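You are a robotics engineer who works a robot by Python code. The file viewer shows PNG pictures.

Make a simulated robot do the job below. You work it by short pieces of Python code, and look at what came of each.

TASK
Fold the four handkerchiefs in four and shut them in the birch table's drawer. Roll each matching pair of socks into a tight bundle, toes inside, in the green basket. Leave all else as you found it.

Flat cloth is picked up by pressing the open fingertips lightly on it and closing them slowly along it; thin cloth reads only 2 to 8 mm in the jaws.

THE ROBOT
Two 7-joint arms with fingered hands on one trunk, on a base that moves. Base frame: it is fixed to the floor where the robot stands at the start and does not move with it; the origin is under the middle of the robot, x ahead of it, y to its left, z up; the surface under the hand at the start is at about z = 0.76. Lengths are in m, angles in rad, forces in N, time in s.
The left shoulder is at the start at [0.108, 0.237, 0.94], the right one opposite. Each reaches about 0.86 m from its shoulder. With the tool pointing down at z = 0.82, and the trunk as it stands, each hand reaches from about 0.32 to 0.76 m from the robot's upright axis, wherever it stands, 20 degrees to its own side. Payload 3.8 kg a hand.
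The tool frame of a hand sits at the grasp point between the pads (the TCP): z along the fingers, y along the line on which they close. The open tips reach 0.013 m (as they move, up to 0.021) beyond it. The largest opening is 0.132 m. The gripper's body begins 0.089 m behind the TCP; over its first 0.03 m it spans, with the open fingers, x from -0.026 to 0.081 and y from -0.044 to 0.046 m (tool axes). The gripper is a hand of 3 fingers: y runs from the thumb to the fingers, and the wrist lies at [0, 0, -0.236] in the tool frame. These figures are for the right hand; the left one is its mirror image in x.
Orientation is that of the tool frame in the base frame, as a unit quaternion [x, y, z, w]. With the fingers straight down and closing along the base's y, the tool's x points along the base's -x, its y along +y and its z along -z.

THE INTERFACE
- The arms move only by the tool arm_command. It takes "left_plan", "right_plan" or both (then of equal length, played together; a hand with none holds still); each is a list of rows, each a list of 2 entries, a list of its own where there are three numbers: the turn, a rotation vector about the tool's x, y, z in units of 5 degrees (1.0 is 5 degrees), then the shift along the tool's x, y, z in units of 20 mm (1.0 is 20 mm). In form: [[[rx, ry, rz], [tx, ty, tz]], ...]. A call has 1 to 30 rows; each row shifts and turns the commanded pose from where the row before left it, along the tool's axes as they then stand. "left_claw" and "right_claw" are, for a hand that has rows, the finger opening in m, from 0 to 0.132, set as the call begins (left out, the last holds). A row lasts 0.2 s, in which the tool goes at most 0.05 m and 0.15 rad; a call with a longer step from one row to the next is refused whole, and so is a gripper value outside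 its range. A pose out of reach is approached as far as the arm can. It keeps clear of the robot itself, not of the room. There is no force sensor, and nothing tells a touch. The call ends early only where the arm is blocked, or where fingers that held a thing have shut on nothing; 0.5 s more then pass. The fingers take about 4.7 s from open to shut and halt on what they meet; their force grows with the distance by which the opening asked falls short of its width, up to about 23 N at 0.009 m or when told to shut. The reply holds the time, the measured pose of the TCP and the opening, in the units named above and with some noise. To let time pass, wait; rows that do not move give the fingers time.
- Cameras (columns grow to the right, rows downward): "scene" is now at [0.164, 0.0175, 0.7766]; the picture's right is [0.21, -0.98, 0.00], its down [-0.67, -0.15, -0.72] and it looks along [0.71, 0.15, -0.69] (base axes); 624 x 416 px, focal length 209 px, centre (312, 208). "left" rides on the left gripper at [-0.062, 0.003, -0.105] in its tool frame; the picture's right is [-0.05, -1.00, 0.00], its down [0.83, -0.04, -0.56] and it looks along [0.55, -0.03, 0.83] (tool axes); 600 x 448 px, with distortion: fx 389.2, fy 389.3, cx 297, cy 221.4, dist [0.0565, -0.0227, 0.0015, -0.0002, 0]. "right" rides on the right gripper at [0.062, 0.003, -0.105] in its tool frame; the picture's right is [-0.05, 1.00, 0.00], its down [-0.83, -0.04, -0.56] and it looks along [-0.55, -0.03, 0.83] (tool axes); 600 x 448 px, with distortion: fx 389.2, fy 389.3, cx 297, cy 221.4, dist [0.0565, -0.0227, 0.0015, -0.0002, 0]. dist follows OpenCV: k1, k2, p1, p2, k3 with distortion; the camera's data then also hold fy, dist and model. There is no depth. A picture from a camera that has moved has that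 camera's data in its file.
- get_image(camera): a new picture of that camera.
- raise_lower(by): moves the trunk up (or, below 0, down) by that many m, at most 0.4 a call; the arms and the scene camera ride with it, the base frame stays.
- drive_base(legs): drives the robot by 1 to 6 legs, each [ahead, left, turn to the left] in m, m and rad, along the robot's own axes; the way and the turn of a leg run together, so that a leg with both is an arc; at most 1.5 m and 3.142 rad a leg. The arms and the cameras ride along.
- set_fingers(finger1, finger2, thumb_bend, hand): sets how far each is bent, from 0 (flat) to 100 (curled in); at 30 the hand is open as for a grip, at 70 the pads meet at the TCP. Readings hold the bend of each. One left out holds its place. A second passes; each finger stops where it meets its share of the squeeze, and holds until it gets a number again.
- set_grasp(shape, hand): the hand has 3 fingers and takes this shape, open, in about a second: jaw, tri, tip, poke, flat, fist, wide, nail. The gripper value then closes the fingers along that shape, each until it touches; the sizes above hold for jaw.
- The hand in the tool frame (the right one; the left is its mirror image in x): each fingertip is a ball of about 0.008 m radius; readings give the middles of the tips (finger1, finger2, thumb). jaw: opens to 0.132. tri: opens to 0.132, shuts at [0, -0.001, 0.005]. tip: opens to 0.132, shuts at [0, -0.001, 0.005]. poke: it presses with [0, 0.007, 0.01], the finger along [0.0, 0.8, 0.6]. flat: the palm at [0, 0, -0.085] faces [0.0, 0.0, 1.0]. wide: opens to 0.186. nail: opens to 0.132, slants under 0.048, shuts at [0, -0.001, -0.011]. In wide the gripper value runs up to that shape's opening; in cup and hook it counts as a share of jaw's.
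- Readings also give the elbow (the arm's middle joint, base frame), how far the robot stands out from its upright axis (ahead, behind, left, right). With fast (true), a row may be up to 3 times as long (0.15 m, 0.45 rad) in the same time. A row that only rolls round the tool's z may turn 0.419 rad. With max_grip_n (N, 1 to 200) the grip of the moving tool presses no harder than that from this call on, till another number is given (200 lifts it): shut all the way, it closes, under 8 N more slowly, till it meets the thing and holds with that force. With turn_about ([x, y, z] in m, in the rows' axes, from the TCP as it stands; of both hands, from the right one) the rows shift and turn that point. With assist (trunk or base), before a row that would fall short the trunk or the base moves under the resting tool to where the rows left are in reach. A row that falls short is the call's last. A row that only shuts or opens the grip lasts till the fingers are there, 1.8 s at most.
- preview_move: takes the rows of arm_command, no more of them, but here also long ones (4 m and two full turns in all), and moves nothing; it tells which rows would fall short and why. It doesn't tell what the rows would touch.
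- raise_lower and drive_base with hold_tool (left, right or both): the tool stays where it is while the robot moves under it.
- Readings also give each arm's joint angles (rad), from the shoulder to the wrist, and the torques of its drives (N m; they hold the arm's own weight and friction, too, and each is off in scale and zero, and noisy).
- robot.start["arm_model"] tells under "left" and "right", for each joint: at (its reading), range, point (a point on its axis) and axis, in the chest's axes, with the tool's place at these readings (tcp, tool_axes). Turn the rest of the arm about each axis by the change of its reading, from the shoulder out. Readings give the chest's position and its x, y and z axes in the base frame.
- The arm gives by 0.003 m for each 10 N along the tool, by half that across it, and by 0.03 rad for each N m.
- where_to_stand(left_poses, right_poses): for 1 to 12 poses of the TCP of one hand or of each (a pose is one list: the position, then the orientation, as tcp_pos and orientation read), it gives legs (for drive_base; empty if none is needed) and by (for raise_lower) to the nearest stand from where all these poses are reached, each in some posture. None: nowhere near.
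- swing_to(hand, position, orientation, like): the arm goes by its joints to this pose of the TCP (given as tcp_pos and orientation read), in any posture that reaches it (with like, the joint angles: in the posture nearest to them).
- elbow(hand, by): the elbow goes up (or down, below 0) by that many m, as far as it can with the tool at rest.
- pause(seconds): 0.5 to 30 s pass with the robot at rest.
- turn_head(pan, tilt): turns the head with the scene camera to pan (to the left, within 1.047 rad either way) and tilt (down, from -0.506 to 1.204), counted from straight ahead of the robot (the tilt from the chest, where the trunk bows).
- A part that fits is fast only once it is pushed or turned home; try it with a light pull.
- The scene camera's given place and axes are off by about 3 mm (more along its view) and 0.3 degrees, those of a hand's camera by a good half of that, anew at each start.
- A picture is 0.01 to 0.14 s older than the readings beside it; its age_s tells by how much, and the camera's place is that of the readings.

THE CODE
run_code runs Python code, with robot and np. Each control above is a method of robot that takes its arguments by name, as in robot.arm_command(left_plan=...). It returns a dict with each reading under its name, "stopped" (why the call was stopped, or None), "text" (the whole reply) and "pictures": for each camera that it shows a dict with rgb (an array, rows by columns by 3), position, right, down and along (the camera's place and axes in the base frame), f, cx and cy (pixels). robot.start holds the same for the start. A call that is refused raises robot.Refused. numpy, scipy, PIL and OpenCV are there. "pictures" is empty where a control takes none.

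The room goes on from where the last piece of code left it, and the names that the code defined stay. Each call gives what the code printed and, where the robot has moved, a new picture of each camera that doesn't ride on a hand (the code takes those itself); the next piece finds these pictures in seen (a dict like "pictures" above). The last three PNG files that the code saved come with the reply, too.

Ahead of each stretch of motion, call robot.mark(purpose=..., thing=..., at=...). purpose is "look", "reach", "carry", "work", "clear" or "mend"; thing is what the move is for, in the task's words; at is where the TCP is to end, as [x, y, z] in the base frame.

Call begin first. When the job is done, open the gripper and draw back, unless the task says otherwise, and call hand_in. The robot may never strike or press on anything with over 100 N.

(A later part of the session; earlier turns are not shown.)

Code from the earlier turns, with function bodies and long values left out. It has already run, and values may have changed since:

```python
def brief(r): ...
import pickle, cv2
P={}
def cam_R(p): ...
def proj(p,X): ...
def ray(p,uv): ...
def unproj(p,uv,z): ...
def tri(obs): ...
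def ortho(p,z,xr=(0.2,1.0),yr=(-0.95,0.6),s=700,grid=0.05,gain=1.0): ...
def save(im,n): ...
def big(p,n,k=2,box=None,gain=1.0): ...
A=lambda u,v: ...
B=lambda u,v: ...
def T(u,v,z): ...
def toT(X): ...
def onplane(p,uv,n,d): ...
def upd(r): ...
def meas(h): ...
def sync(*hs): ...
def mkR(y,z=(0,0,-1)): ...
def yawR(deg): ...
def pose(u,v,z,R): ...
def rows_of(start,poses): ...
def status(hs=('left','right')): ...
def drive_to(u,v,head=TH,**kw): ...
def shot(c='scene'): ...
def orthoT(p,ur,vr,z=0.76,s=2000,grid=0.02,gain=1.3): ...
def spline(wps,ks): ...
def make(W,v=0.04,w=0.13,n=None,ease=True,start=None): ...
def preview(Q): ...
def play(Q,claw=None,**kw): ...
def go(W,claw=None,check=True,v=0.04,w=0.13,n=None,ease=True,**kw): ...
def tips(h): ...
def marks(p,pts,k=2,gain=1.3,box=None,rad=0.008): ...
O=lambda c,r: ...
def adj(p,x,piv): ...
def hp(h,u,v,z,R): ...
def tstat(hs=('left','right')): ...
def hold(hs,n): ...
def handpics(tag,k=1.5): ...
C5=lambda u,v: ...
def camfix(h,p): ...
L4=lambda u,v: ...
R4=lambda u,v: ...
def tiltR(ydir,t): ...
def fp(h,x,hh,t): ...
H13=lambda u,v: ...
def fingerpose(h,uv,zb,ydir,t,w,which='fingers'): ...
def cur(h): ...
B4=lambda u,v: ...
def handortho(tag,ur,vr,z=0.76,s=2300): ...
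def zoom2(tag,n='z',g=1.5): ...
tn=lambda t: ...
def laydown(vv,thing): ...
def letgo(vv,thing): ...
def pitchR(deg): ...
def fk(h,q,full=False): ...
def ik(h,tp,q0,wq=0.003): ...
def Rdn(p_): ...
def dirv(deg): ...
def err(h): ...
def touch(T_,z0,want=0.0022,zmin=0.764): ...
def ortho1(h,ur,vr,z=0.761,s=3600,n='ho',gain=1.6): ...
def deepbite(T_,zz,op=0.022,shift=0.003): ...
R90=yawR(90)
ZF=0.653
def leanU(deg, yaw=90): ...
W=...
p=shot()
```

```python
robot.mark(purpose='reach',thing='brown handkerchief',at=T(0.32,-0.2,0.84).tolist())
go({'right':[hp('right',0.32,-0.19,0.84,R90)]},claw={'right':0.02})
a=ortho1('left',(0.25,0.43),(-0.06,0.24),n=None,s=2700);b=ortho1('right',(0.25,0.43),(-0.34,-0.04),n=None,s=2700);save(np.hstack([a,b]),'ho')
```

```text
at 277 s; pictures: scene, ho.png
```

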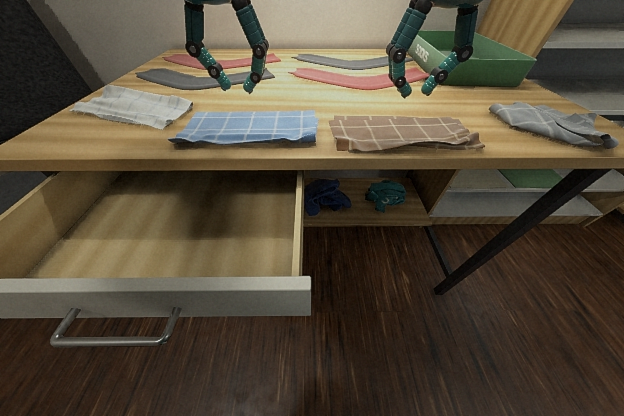

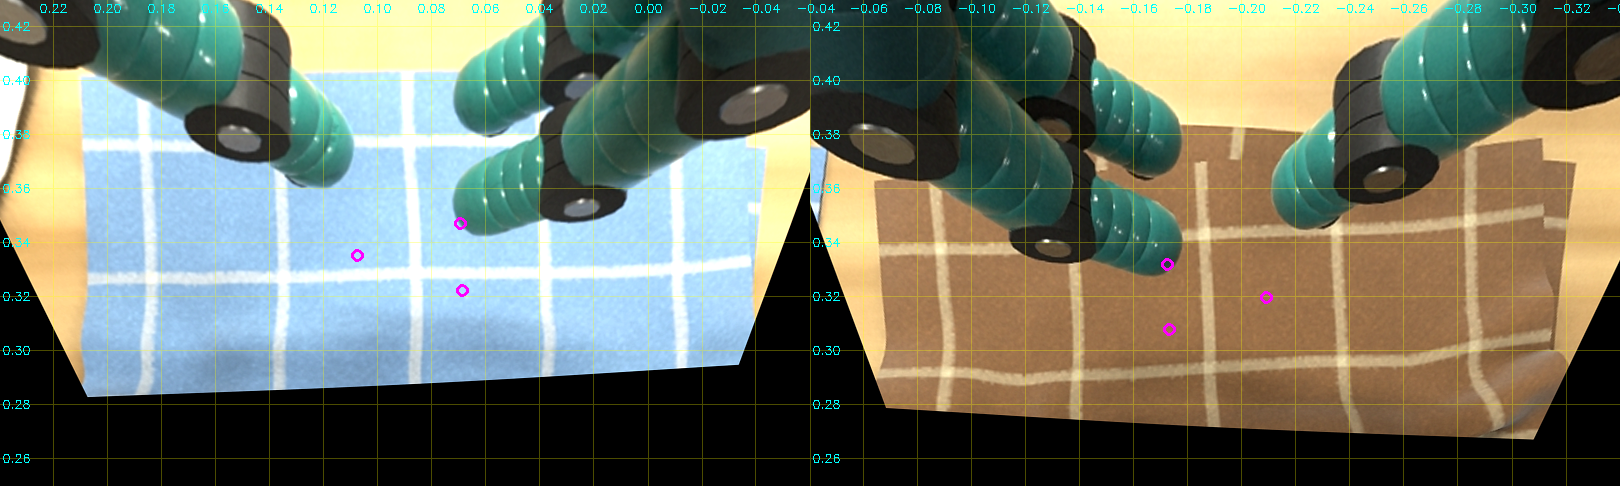

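```python
yb=dirv(-88.5);Rb=tiltR(yb,-1.5);cb=np.array([0.328,0.0835])
yr=dirv(92.5);Rr=tiltR(yr,-1.5);cr=np.array([0.321,-0.1895])
robot.mark(purpose='reach',thing='blue and brown handkerchiefs',at=T(0.328,0.089,0.772).tolist())
zz=touch({'left':(cb-0.0075*yb,Rb),'right':(cr-0.0075*yr,Rr)},0.7725)
tstat()
go({'left':[hp('left',*(cb-0.0175*yb),zz['left'],Rb)],'right':[hp('right',*(cr-0.0175*yr),zz['right'],Rr)]},claw={'left':0.003,'right':0.003},n=4,ease=False)
tstat();handpics('q1',1.3)
a=ortho1('left',(0.25,0.43),(-0.06,0.24),n=None,s=2700);b=ortho1('right',(0.25,0.43),(-0.34,-0.04),n=None,s=2700);save(np.hstack([a,b]),'ho')
```

```text
z {'left': np.float64(0.7711), 'right': np.float64(0.7709)} give {'left': np.float64(2.5), 'right': np.float64(2.2)}
left true uvz [0.3278 0.0913 0.7736] err [0.  0.3 2.5] rot err [-0.1  0.3 -0. ] open 0.0216 tips [[-12.1, 19.0, 4.7], [12.6, 18.2, 4.9], [0.7, -19.9, 4.2]] tq [12.25, 3.58, 4.15, 2.79, 0.24, 0.02, 0.02]
right true uvz [ 0.321  -0.1986  0.7731] err [-0.3 -1.7  2.2] rot err [ 0.6  0.2 -0.1] open 0.021 tips [[12.0, 17.5, 5.3], [-12.0, 18.1, 4.4], [0.1, -18.1, 3.2]] tq [9.58, 3.48, 2.98, 0.93, 0.02, 0.58, -0.03]
left true uvz [0.3271 0.1001 0.7722] err [-0.5 -0.9  1.1] rot err [-0.2  0.3 -0. ] open 0.004 tips [[-11.6, 6.1, 3.3], [11.8, 6.4, 4.1], [0.2, -6.9, 1.5]] tq [12.76, 4.84, 4.79, 3.23, 0.08, -0.02, 0.02]
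right true uvz [ 0.3219 -0.2082  0.7711] err [ 0.2 -1.2  0.2] rot err [ 0.2  0.2 -0.2] open 0.0062 tips [[11.8, 7.0, 3.7], [-12.3, 7.4, 2.9], [-0.6, -5.2, 1.3]] tq [11.78, 5.79, 5.03, 1.09, -0.04, 0.04, -0.03]
at 280 s; pictures: scene, hands.png, ho.png
```

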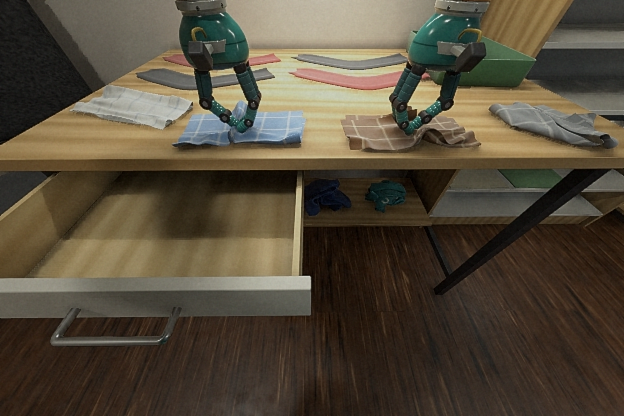

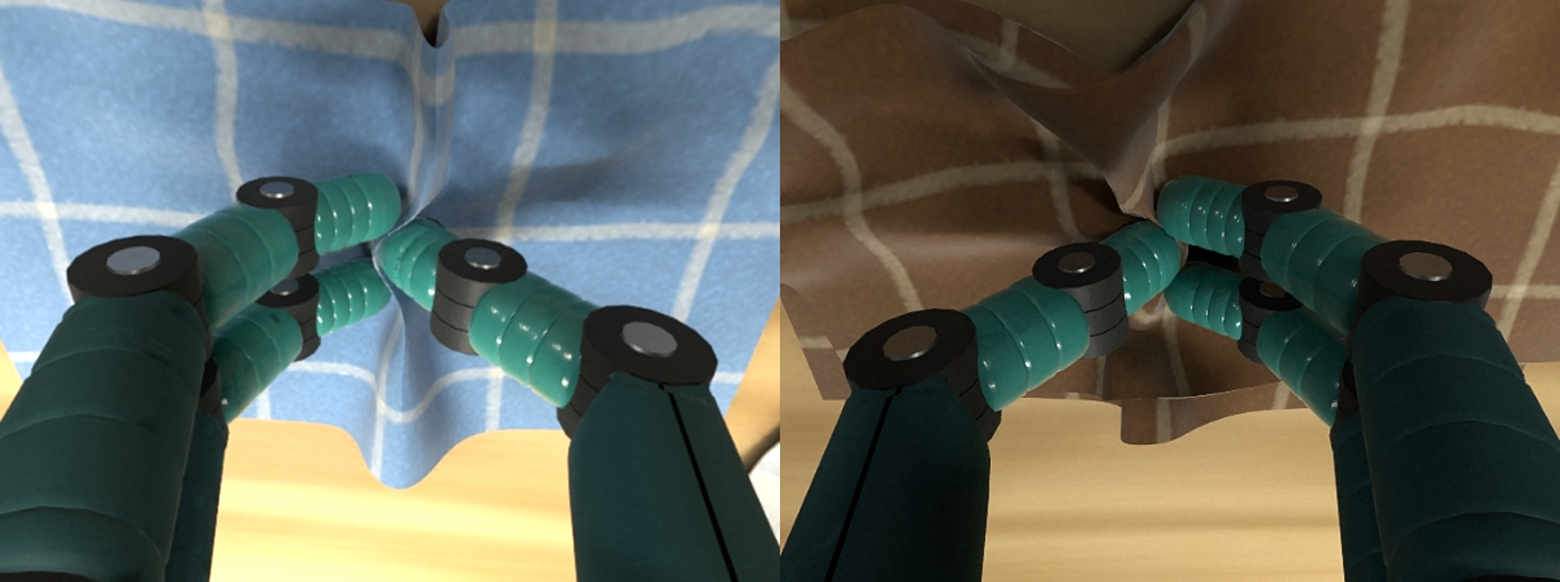

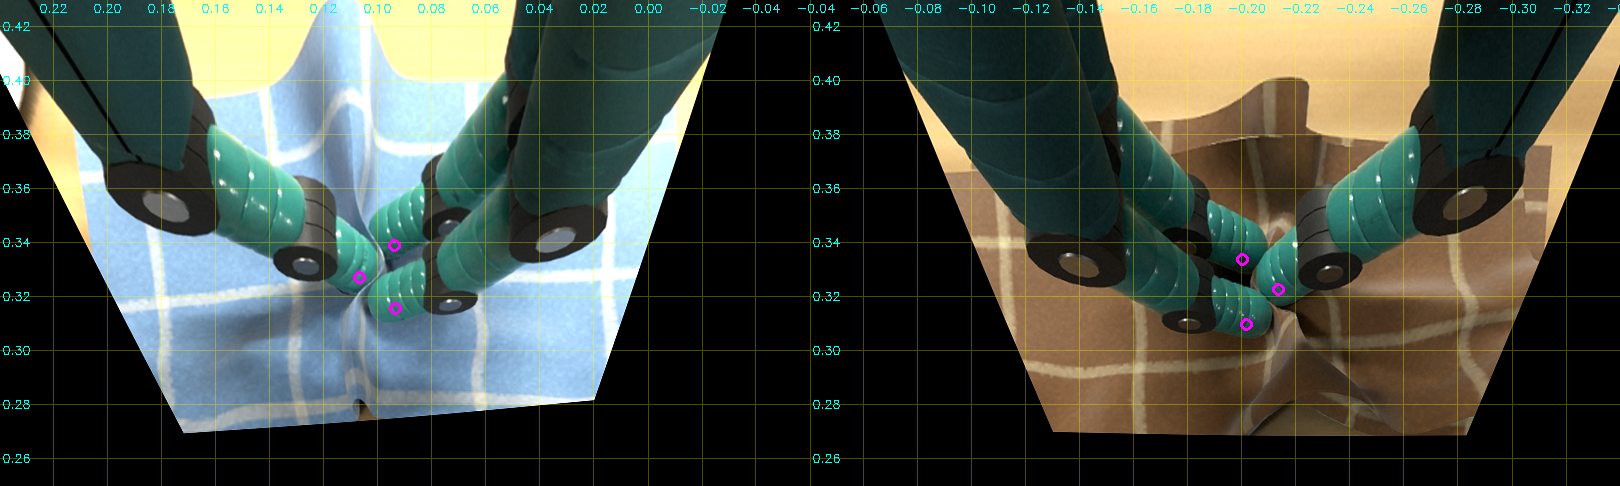

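```python
p=shot('scene'); big(p,'scene.png',2)
tstat(['left','right'])
```

```text
left true uvz [0.3271 0.1001 0.7722] err [-0.5 -0.9  1.1] rot err [-0.2  0.3 -0. ] open 0.004 tips [[-11.6, 6.1, 3.3], [11.8, 6.4, 4.1], [0.2, -6.9, 1.5]] tq [12.76, 4.84, 4.79, 3.23, 0.08, -0.02, 0.02]
right true uvz [ 0.3219 -0.2082  0.7711] err [ 0.2 -1.2  0.2] rot err [ 0.2  0.2 -0.2] open 0.0062 tips [[11.8, 7.0, 3.7], [-12.3, 7.4, 2.9], [-0.6, -5.2, 1.3]] tq [11.78, 5.79, 5.03, 1.09, -0.04, 0.04, -0.03]
at 280 s; pictures: scene.png.png
```

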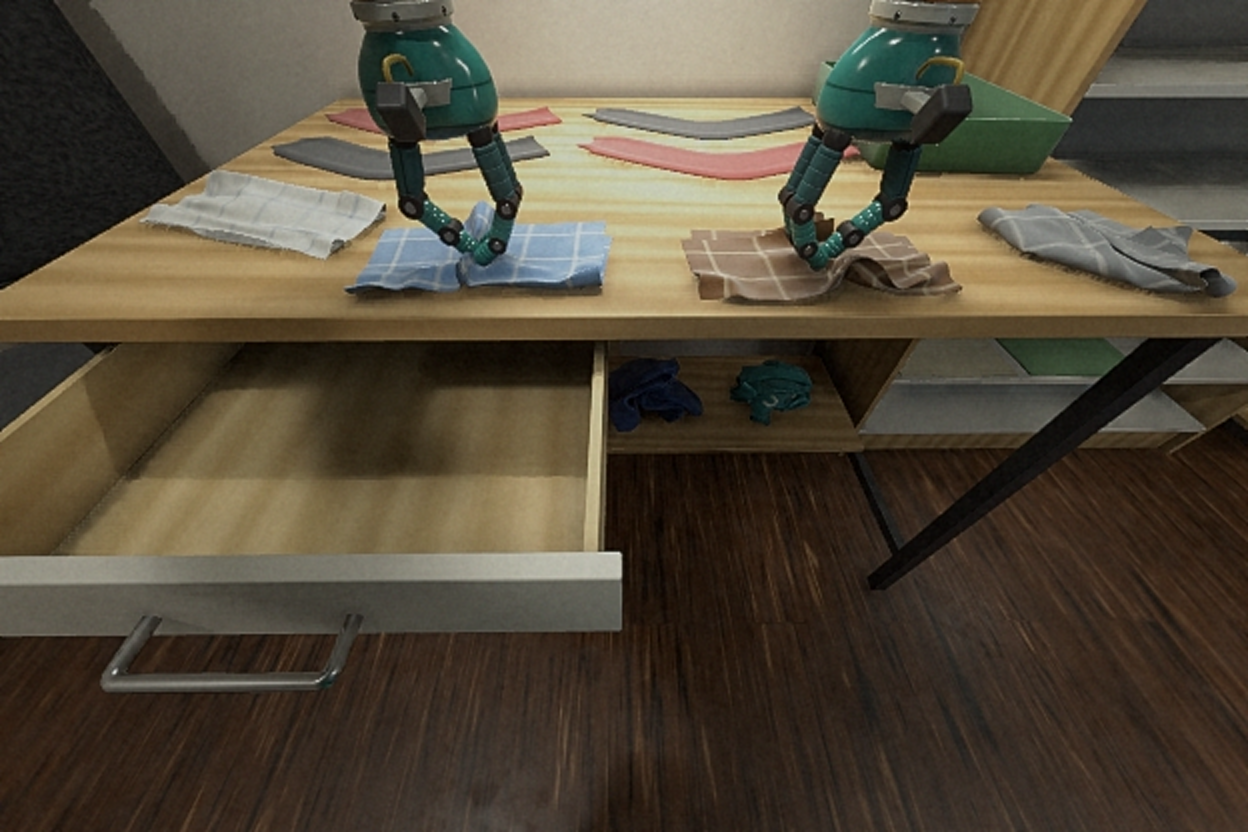

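```python
handpics('g',1.3)
a=ortho1('left',(0.24,0.46),(-0.04,0.24),z=0.763,s=3000,n=None)
b=ortho1('right',(0.24,0.46),(-0.34,-0.06),z=0.763,s=3000,n=None)
save(np.hstack([a,b]),'ho')
print(zz,yb,yr)
```

```text
{'left': np.float64(0.7710999999999999), 'right': np.float64(0.7708999999999999)} [ 0.02617695 -0.99965732] [-0.04361939  0.99904822]
at 280 s; pictures: hands.png, ho.png
```

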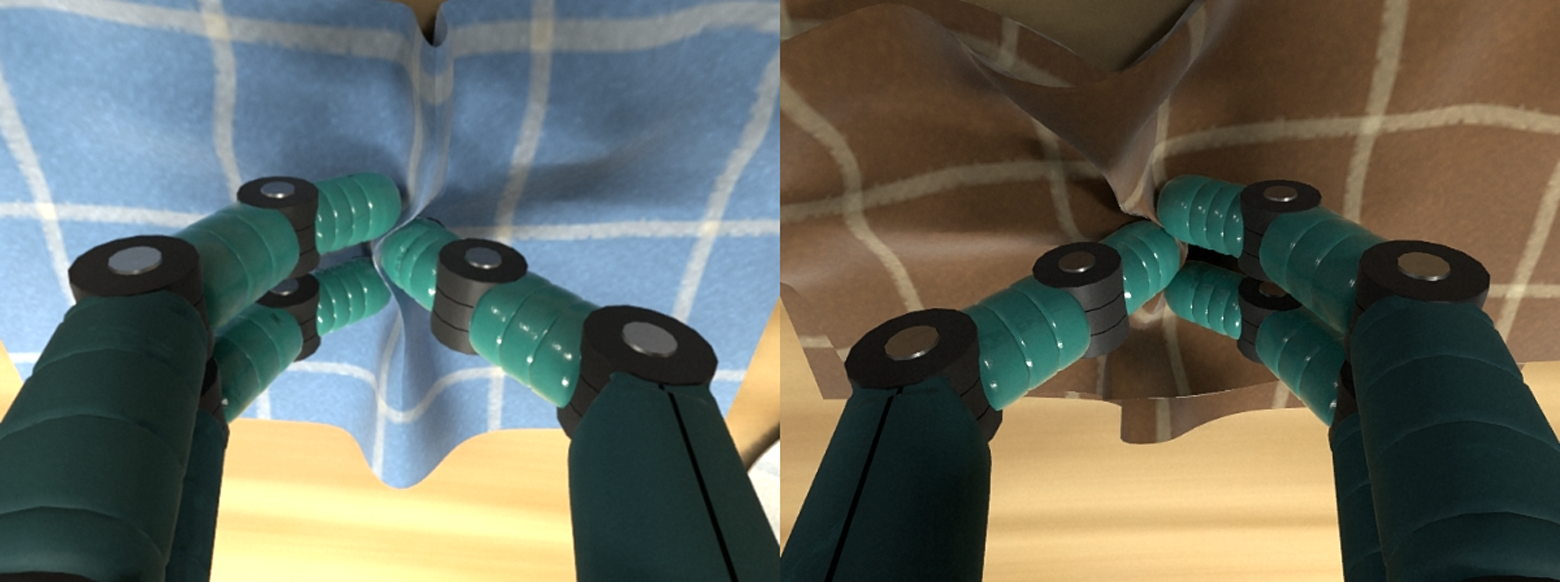

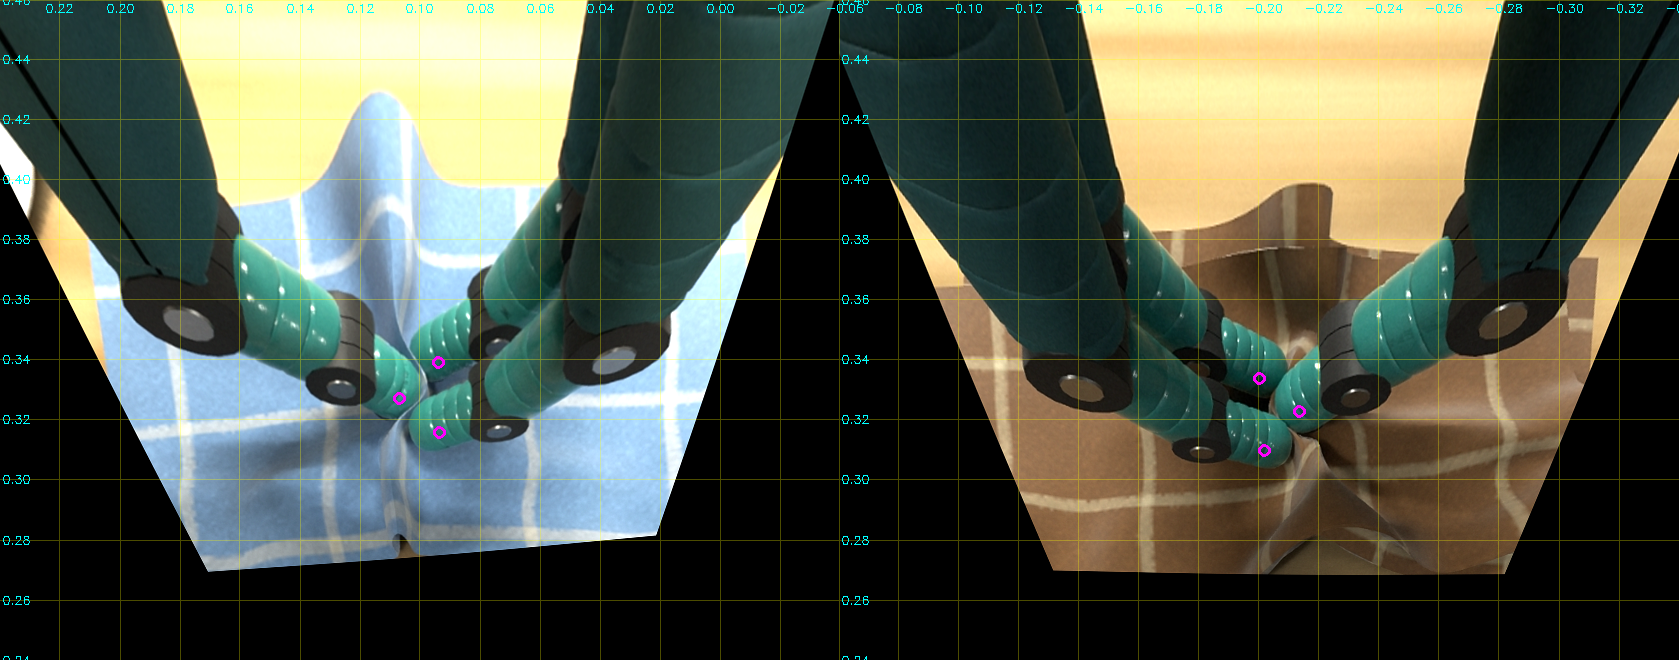

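```python
TT={'left':(np.array([0.327,0.097]),Rb,yb),'right':(np.array([0.321,-0.200]),Rr,yr)}
robot.mark(purpose='reach',thing='blue and brown handkerchiefs',at=T(0.321,-0.212,0.771).tolist())
go({h:[hp(h,*cur(h)[:2],zz[h]+0.007,TT[h][1])] for h in TT},n=1,check=False)
go({h:[hp(h,*TT[h][0],zz[h]+0.012,TT[h][1])] for h in TT},claw={h:0.05 for h in TT},n=8,check=False)
tstat()
handpics('g',1.3)
a=ortho1('left',(0.24,0.46),(-0.04,0.24),z=0.762,s=3000,n=None)
b=ortho1('right',(0.24,0.46),(-0.34,-0.06),z=0.762,s=3000,n=None)
save(np.hstack([a,b]),'ho')
```

```text
left true uvz [0.3274 0.0963 0.783 ] err [ 0.4 -0.7 -0.1] rot err [-0.1  0.2 -0. ] open 0.0496 tips [[-12.4, 32.6, 4.4], [12.1, 32.6, 4.6], [0.6, -34.5, 4.0]] tq [14.2, 4.87, 5.37, 3.72, 0.11, -0.03, 0.04]
right true uvz [ 0.3206 -0.2004  0.7812] err [-0.4 -0.4 -1.7] rot err [ 0.3  0.3 -0.2] open 0.05 tips [[12.7, 33.3, 5.3], [-11.9, 32.9, 5.5], [-0.1, -34.2, 3.1]] tq [14.22, 5.88, 6.83, 0.95, 0.0, 0.0, -0.01]
at 285 s; pictures: scene, hands.png, ho.png
```

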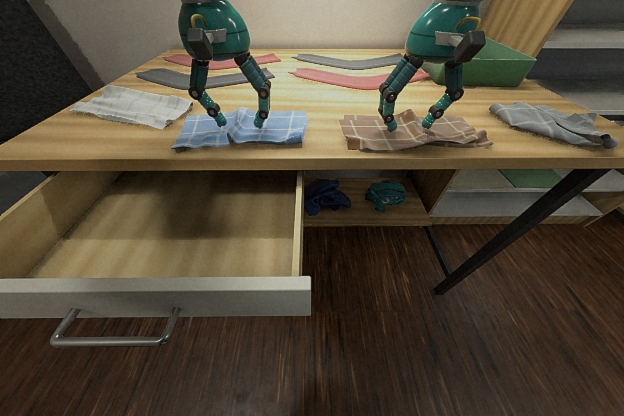

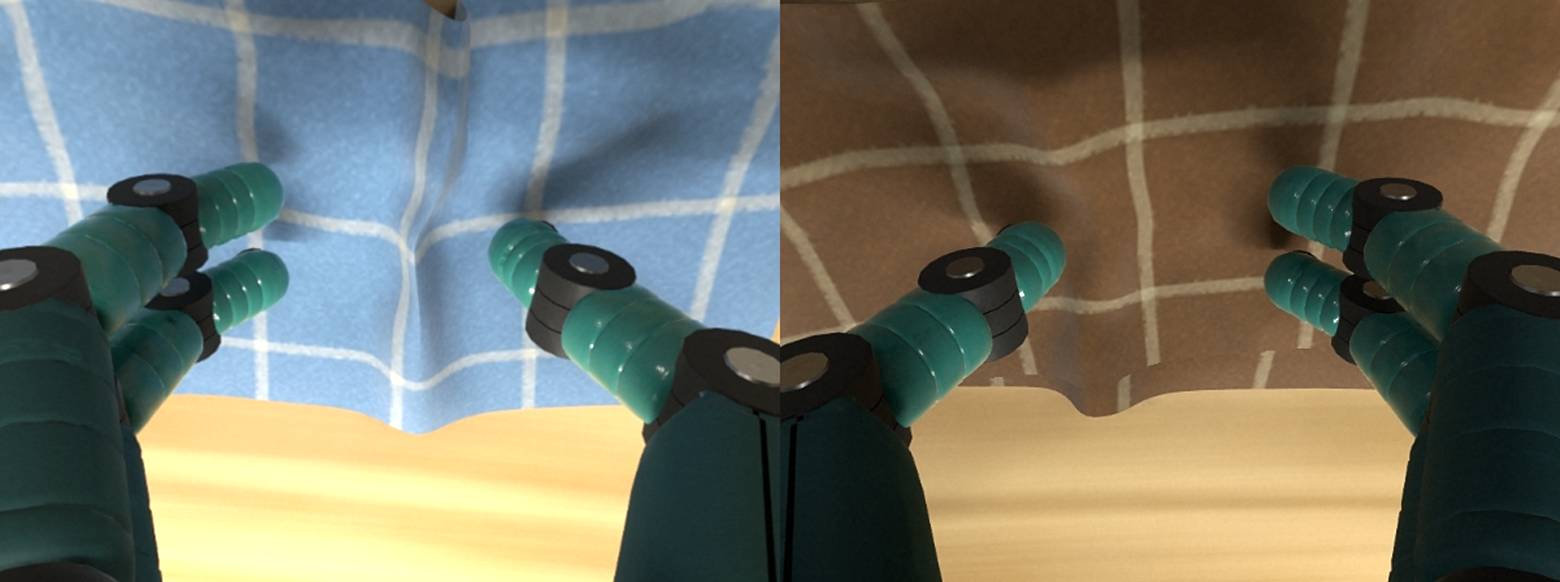

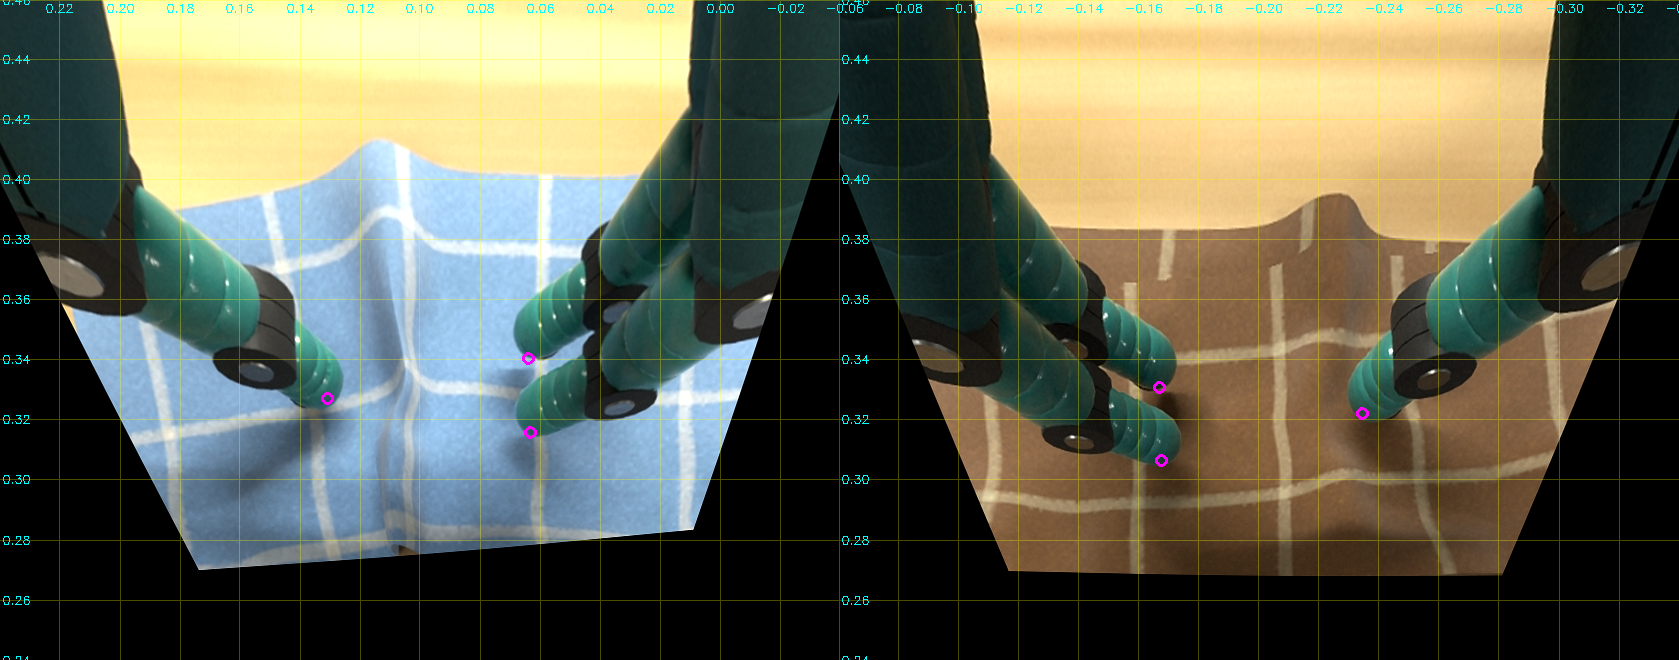

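```python
TT={'left':(np.array([0.329,0.098]),Rb,yb),'right':(np.array([0.321,-0.210]),Rr,yr)}
robot.mark(purpose='work',thing='blue and brown handkerchiefs',at=T(0.321,-0.222,0.771).tolist())
zz={'left':0.7712,'right':0.7712}
go({h:[hp(h,*TT[h][0],zz[h]+0.007,TT[h][1]),hp(h,*TT[h][0],zz[h],TT[h][1])] for h in TT},n=3,check=False)
tstat()
for h in TT: P['pre'+h]=shot(h)
go({h:[hp(h,*TT[h][0],zz[h],TT[h][1])] for h in TT},claw={h:0.002 for h in TT},n=10,ease=False,check=False)
for h in TT: P['post'+h]=shot(h)
tstat()
save(np.clip(np.vstack([cv2.resize(np.hstack([P['pre'+h]['rgb'],P['post'+h]['rgb']]),None,fx=1.3,fy=1.3,interpolation=cv2.INTER_CUBIC) for h in TT])*1.5,0,255).astype(np.uint8),'bite')
big(shot('scene'),'sc',4,(130,60,530,200))
```

```text
left true uvz [0.3288 0.0981 0.7746] err [-0.2  0.1  3.4] rot err [ 0.2  0.4 -0. ] open 0.0496 tips [[-12.4, 32.6, 4.4], [12.1, 32.6, 4.6], [0.6, -34.5, 4.0]] tq [12.53, 3.27, 3.89, 2.9, 0.19, 0.1, 0.08]
right true uvz [ 0.3203 -0.2108  0.7734] err [-0.7 -0.8  2.2] rot err [ 0.7  0.  -0.1] open 0.05 tips [[12.7, 33.3, 5.3], [-11.9, 32.9, 5.5], [0.7, -32.8, 3.2]] tq [10.71, 4.18, 4.08, 0.85, -0.1, 0.33, 0.0]
left true uvz [0.3288 0.0975 0.7749] err [-0.2 -0.5  3.7] rot err [-0.2  0.2 -0. ] open 0.0 tips [[-12.1, 3.3, 5.7], [11.9, 4.1, 6.1], [0.5, -8.4, 4.4]] tq [12.12, 4.01, 4.02, 2.69, 0.09, -0.05, 0.03]
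right true uvz [ 0.3205 -0.2103  0.7738] err [-0.5 -0.3  2.6] rot err [ 0.2  0.2 -0.2] open 0.0 tips [[12.1, 3.9, 6.7], [-12.0, 2.9, 4.6], [0.3, -9.2, 3.4]] tq [10.36, 4.88, 4.17, 0.55, -0.02, -0.07, 0.02]
at 292 s; pictures: scene, bite.png, sc.png
```

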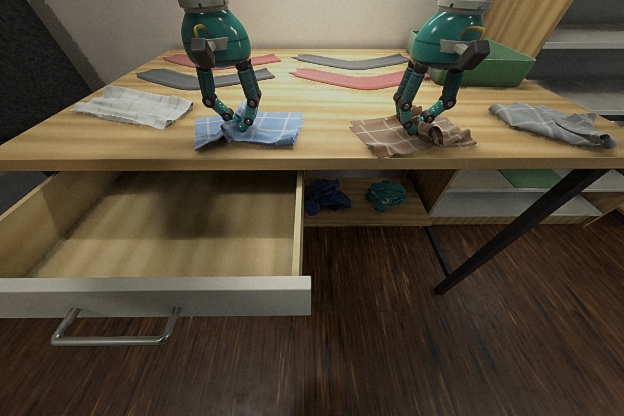

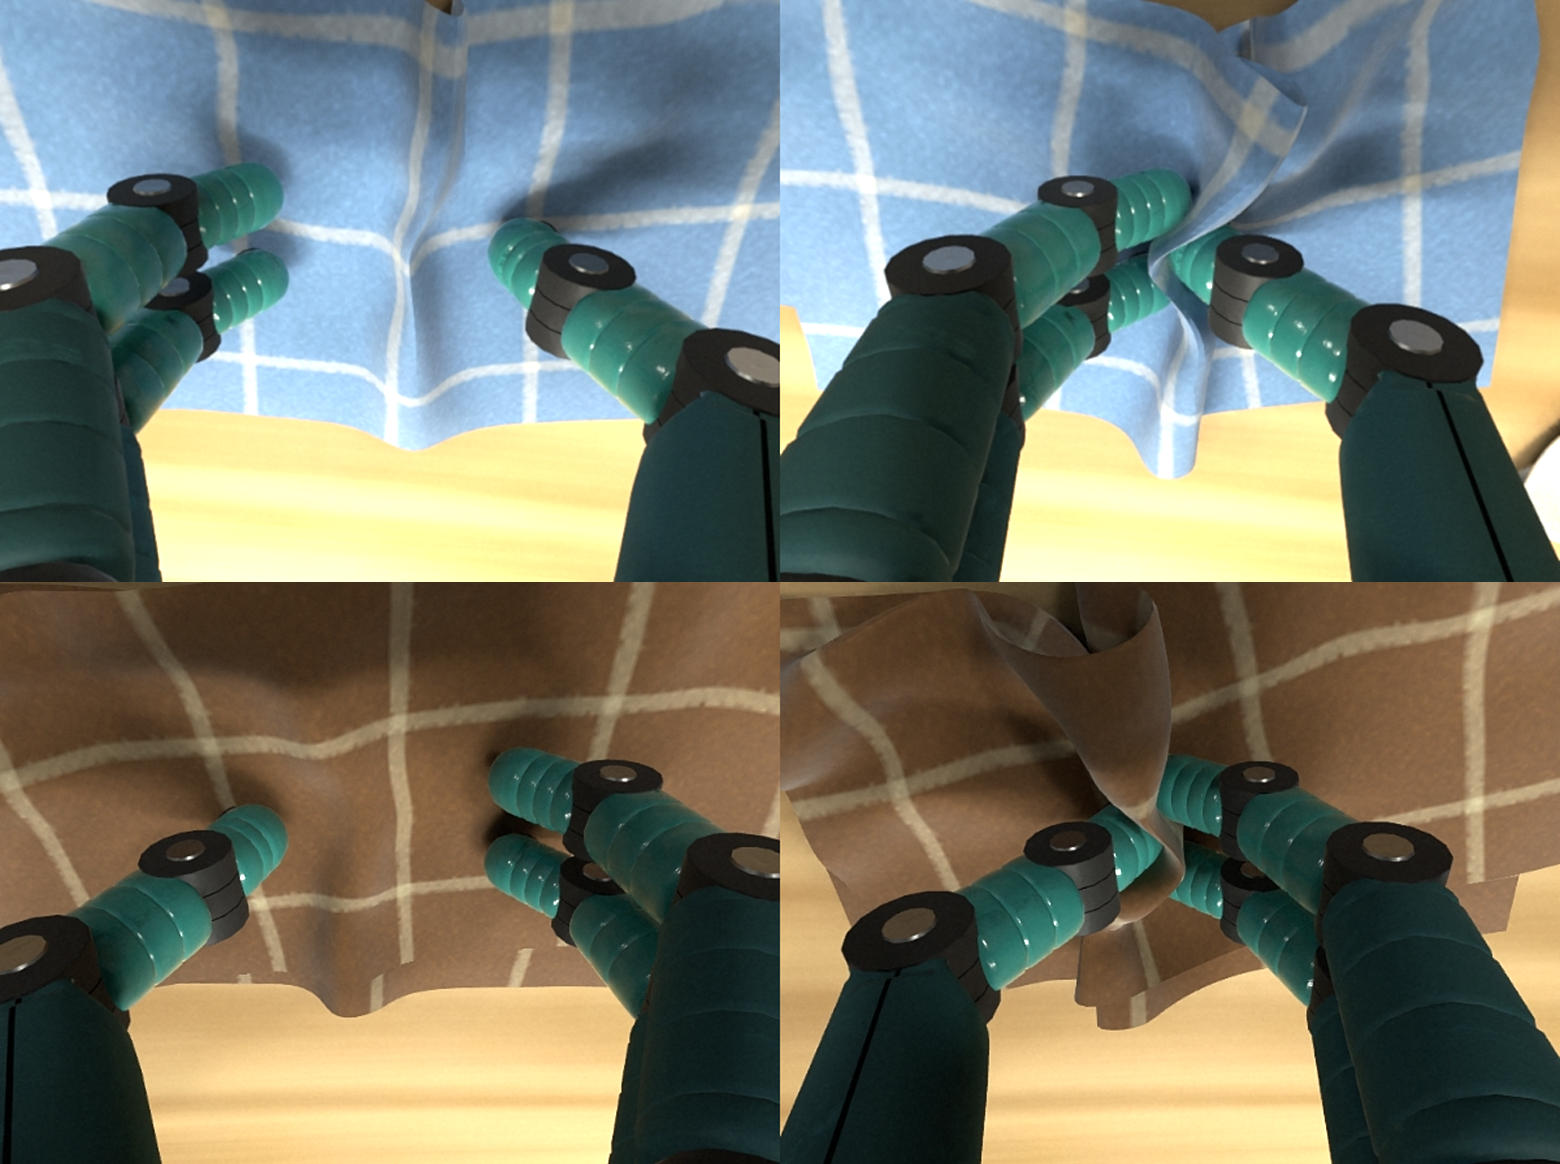

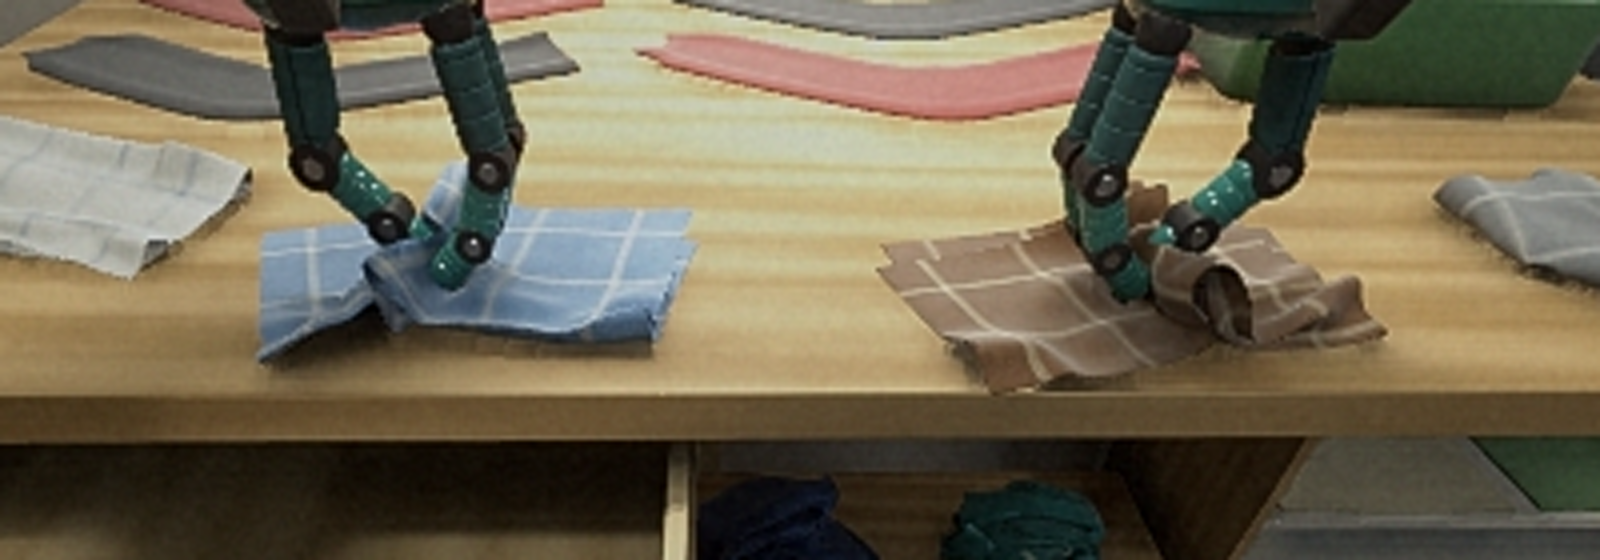

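```python
robot.mark(purpose='carry',thing='blue and brown handkerchiefs',at=T(0.321,-0.222,0.85).tolist())
go({h:[hp(h,*TT[h][0],0.84,TT[h][1])] for h in TT},v=0.012)
tstat()
handpics('g',1.3)
big(shot('scene'),'sc',4,(130,20,530,180))
```

```text
left true uvz [0.3285 0.0974 0.8407] err [-0.5 -0.6  0.7] rot err [-0.2  0.2 -0.2] open 0.0 tips [[-12.1, 3.3, 5.7], [11.9, 4.1, 6.1], [0.5, -8.4, 4.4]] tq [14.92, 4.59, 5.41, 2.87, 0.13, -0.05, 0.03]
right true uvz [ 0.3204 -0.2102  0.8384] err [-0.6 -0.2 -1.6] rot err [ 0.3  0.3 -0.1] open 0.0 tips [[12.7, 2.4, 6.0], [-12.0, 2.9, 4.6], [0.3, -9.2, 3.4]] tq [14.04, 5.67, 6.78, 0.69, 0.0, -0.05, -0.05]
at 295 s; pictures: scene, hands.png, sc.png
```

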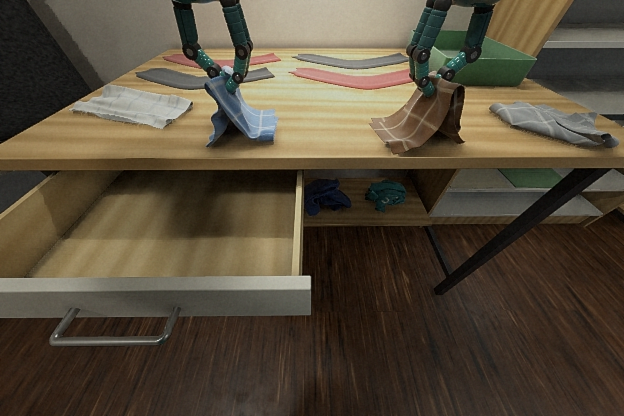

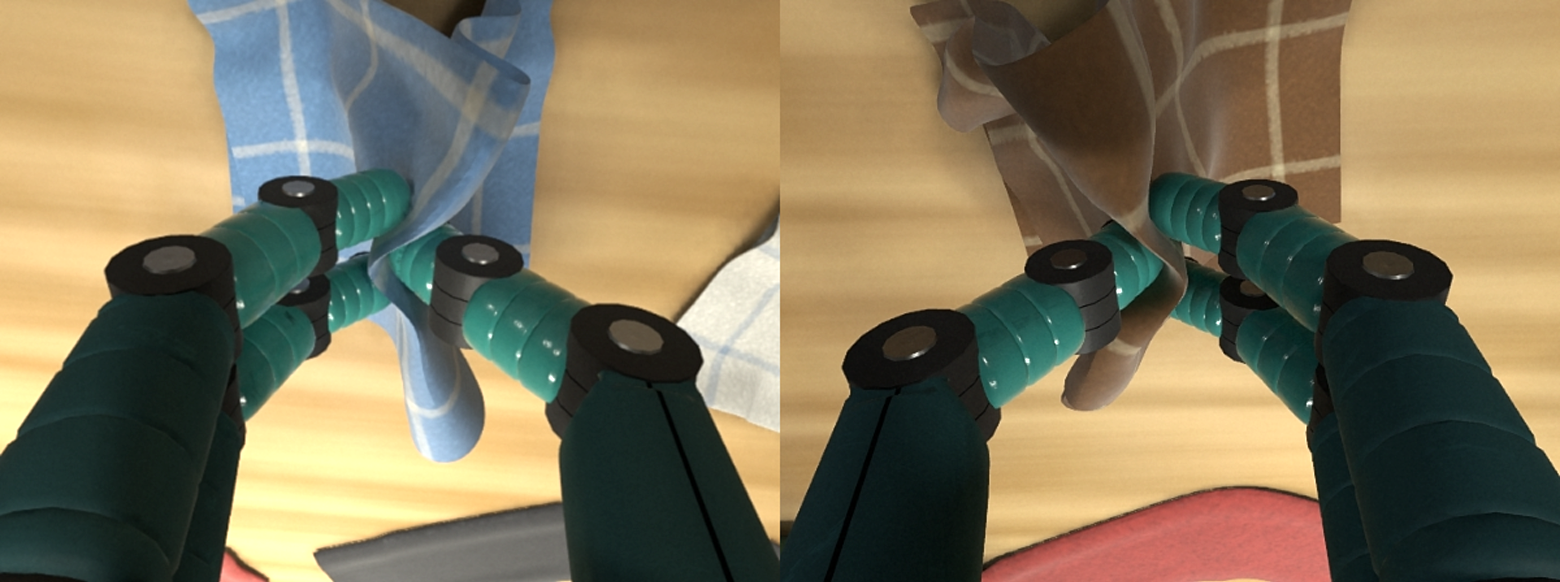

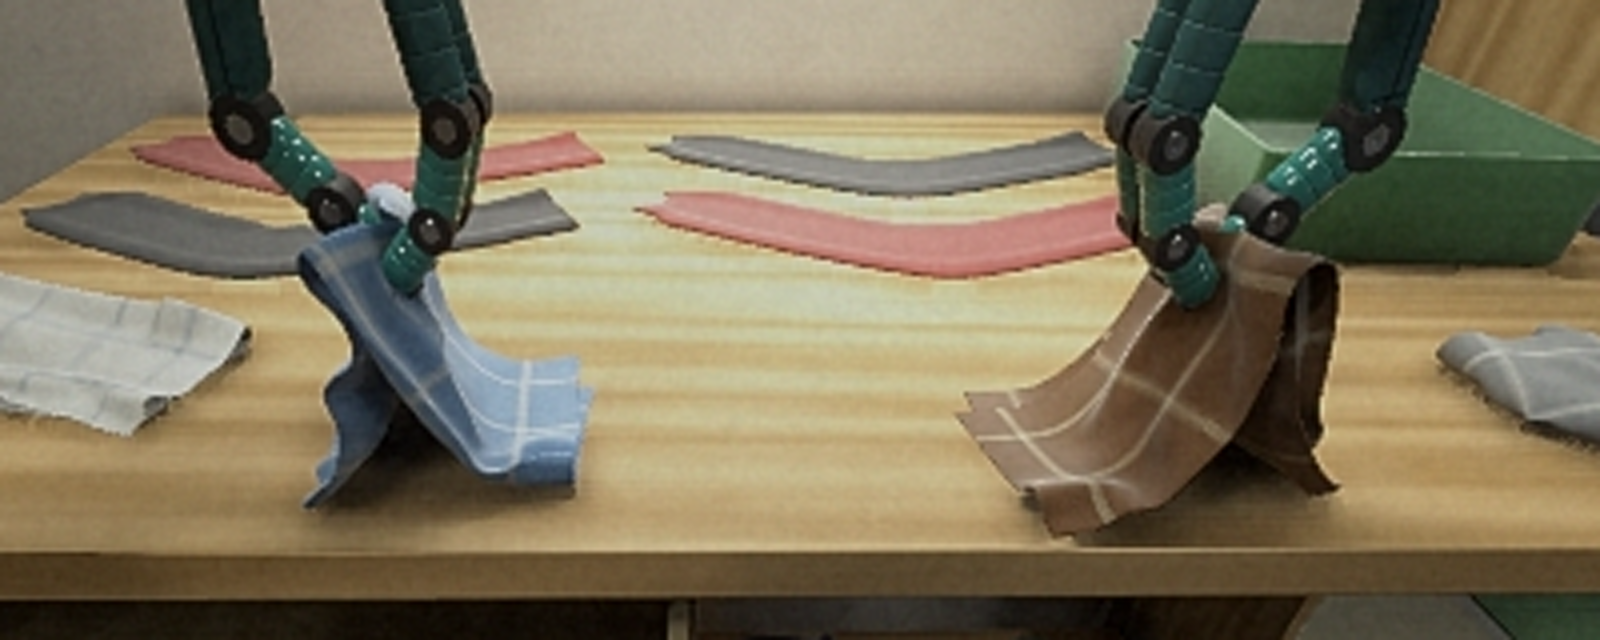

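```python
yL=np.array([0,-1.]);yR=np.array([0,1.])
RL=lambda t:tiltR(yL,t); RR=lambda t:tiltR(yR,t)
W={'left':[hp('left',0.32,0.10,0.895,Rb),hp('left',0.24,0.115,0.905,RL(0)),hp('left',0.16,0.13,0.885,RL(0)),hp('left',0.155,0.135,0.795,RL(0))],
   'right':[hp('right',0.315,-0.21,0.895,Rr),hp('right',0.27,-0.19,0.905,RR(0)),hp('right',0.22,-0.16,0.905,RR(0)),hp('right',0.19,-0.14,0.905,RR(0))]}
Q=make(W,v=0.022)
print(preview(Q))
lay=[hp('left',0.16,0.15,ZF+0.10,RL(0)),hp('left',0.163,0.20,ZF+0.07,RL(-6)),hp('left',0.165,0.255,ZF+0.04,RL(-15)),hp('left',0.165,0.30,ZF+0.014,RL(-24)),hp('left',0.165,0.345,ZF+0.005,RL(5))]
Q2=make({'left':W['left']+lay},v=0.04);print(preview(Q2))
layr=[hp('right',0.19,-0.14,0.905,RR(0)),hp('right',0.155,0.2,0.88,RR(0)),hp('right',0.155,0.26,0.8,RR(0)),hp('right',0.16,0.25,ZF+0.10,RR(0)),hp('right',0.165,0.10,ZF+0.014,RR(-24)),hp('right',0.165,0.055,ZF+0.005,RR(5))]
Q3=make({'right':layr},v=0.05);print(len(Q3['right']));print(preview(Q3))
```

```text
every row is in reach
left fingertips at the last pose, as now bent (base frame): [[0.16, 0.104, 0.785], [0.183, 0.099, 0.785], [0.174, 0.113, 0.786]]
right fingertips at the last pose, as now bent (base frame): [[0.15, -0.177, 0.898], [0.174, -0.18, 0.899], [0.16, -0.19, 0.9]]
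every row is in reach
left fingertips at the last pose, as now bent (base frame): [[0.205, 0.31, 0.648], [0.229, 0.305, 0.648], [0.219, 0.319, 0.65]]
23
right hand would fall short: row 12, 13, 14 (row 12: the arm would meet the other arm; short by 0.003 m and 0.0 rad; another posture of the arm reaches the last pose; with assist the robot looks for a place from which the rows are in reach)
right fingertips at the last pose, as now bent (base frame): [[0.156, 0.019, 0.65], [0.18, 0.015, 0.651], [0.166, 0.006, 0.653]]
at 298 s; pictures: scene
```

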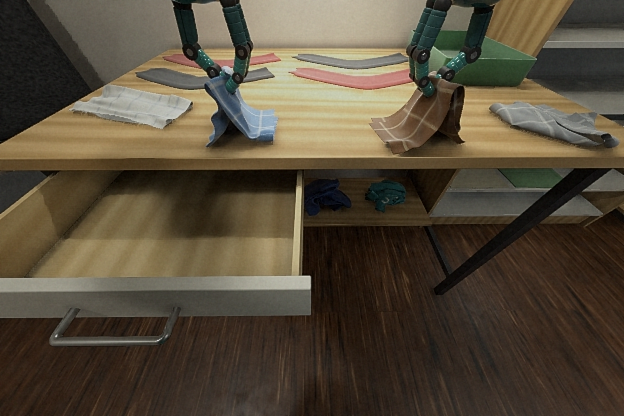

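```python
robot.mark(purpose='carry',thing='blue handkerchief',at=T(0.155,0.135,0.79).tolist())
go({'left':W['left']},v=0.02)
tstat(['left'])
p=shot('scene');big(p,'sc',4,(60,0,400,300),1.4)
big(shot('left'),'l',1.5,gain=1.5)
```

```text
left true uvz [0.1553 0.1347 0.7949] err [ 0.3 -0.3 -0.1] rot err [0.  0.  0.2] open 0.0 tips [[-12.1, 3.3, 5.7], [11.9, 4.1, 6.1], [0.5, -8.4, 4.4]] tq [9.63, 5.21, 5.16, 2.84, 0.04, 0.03, 0.06]
at 303 s; pictures: scene, sc.png, l.png
```

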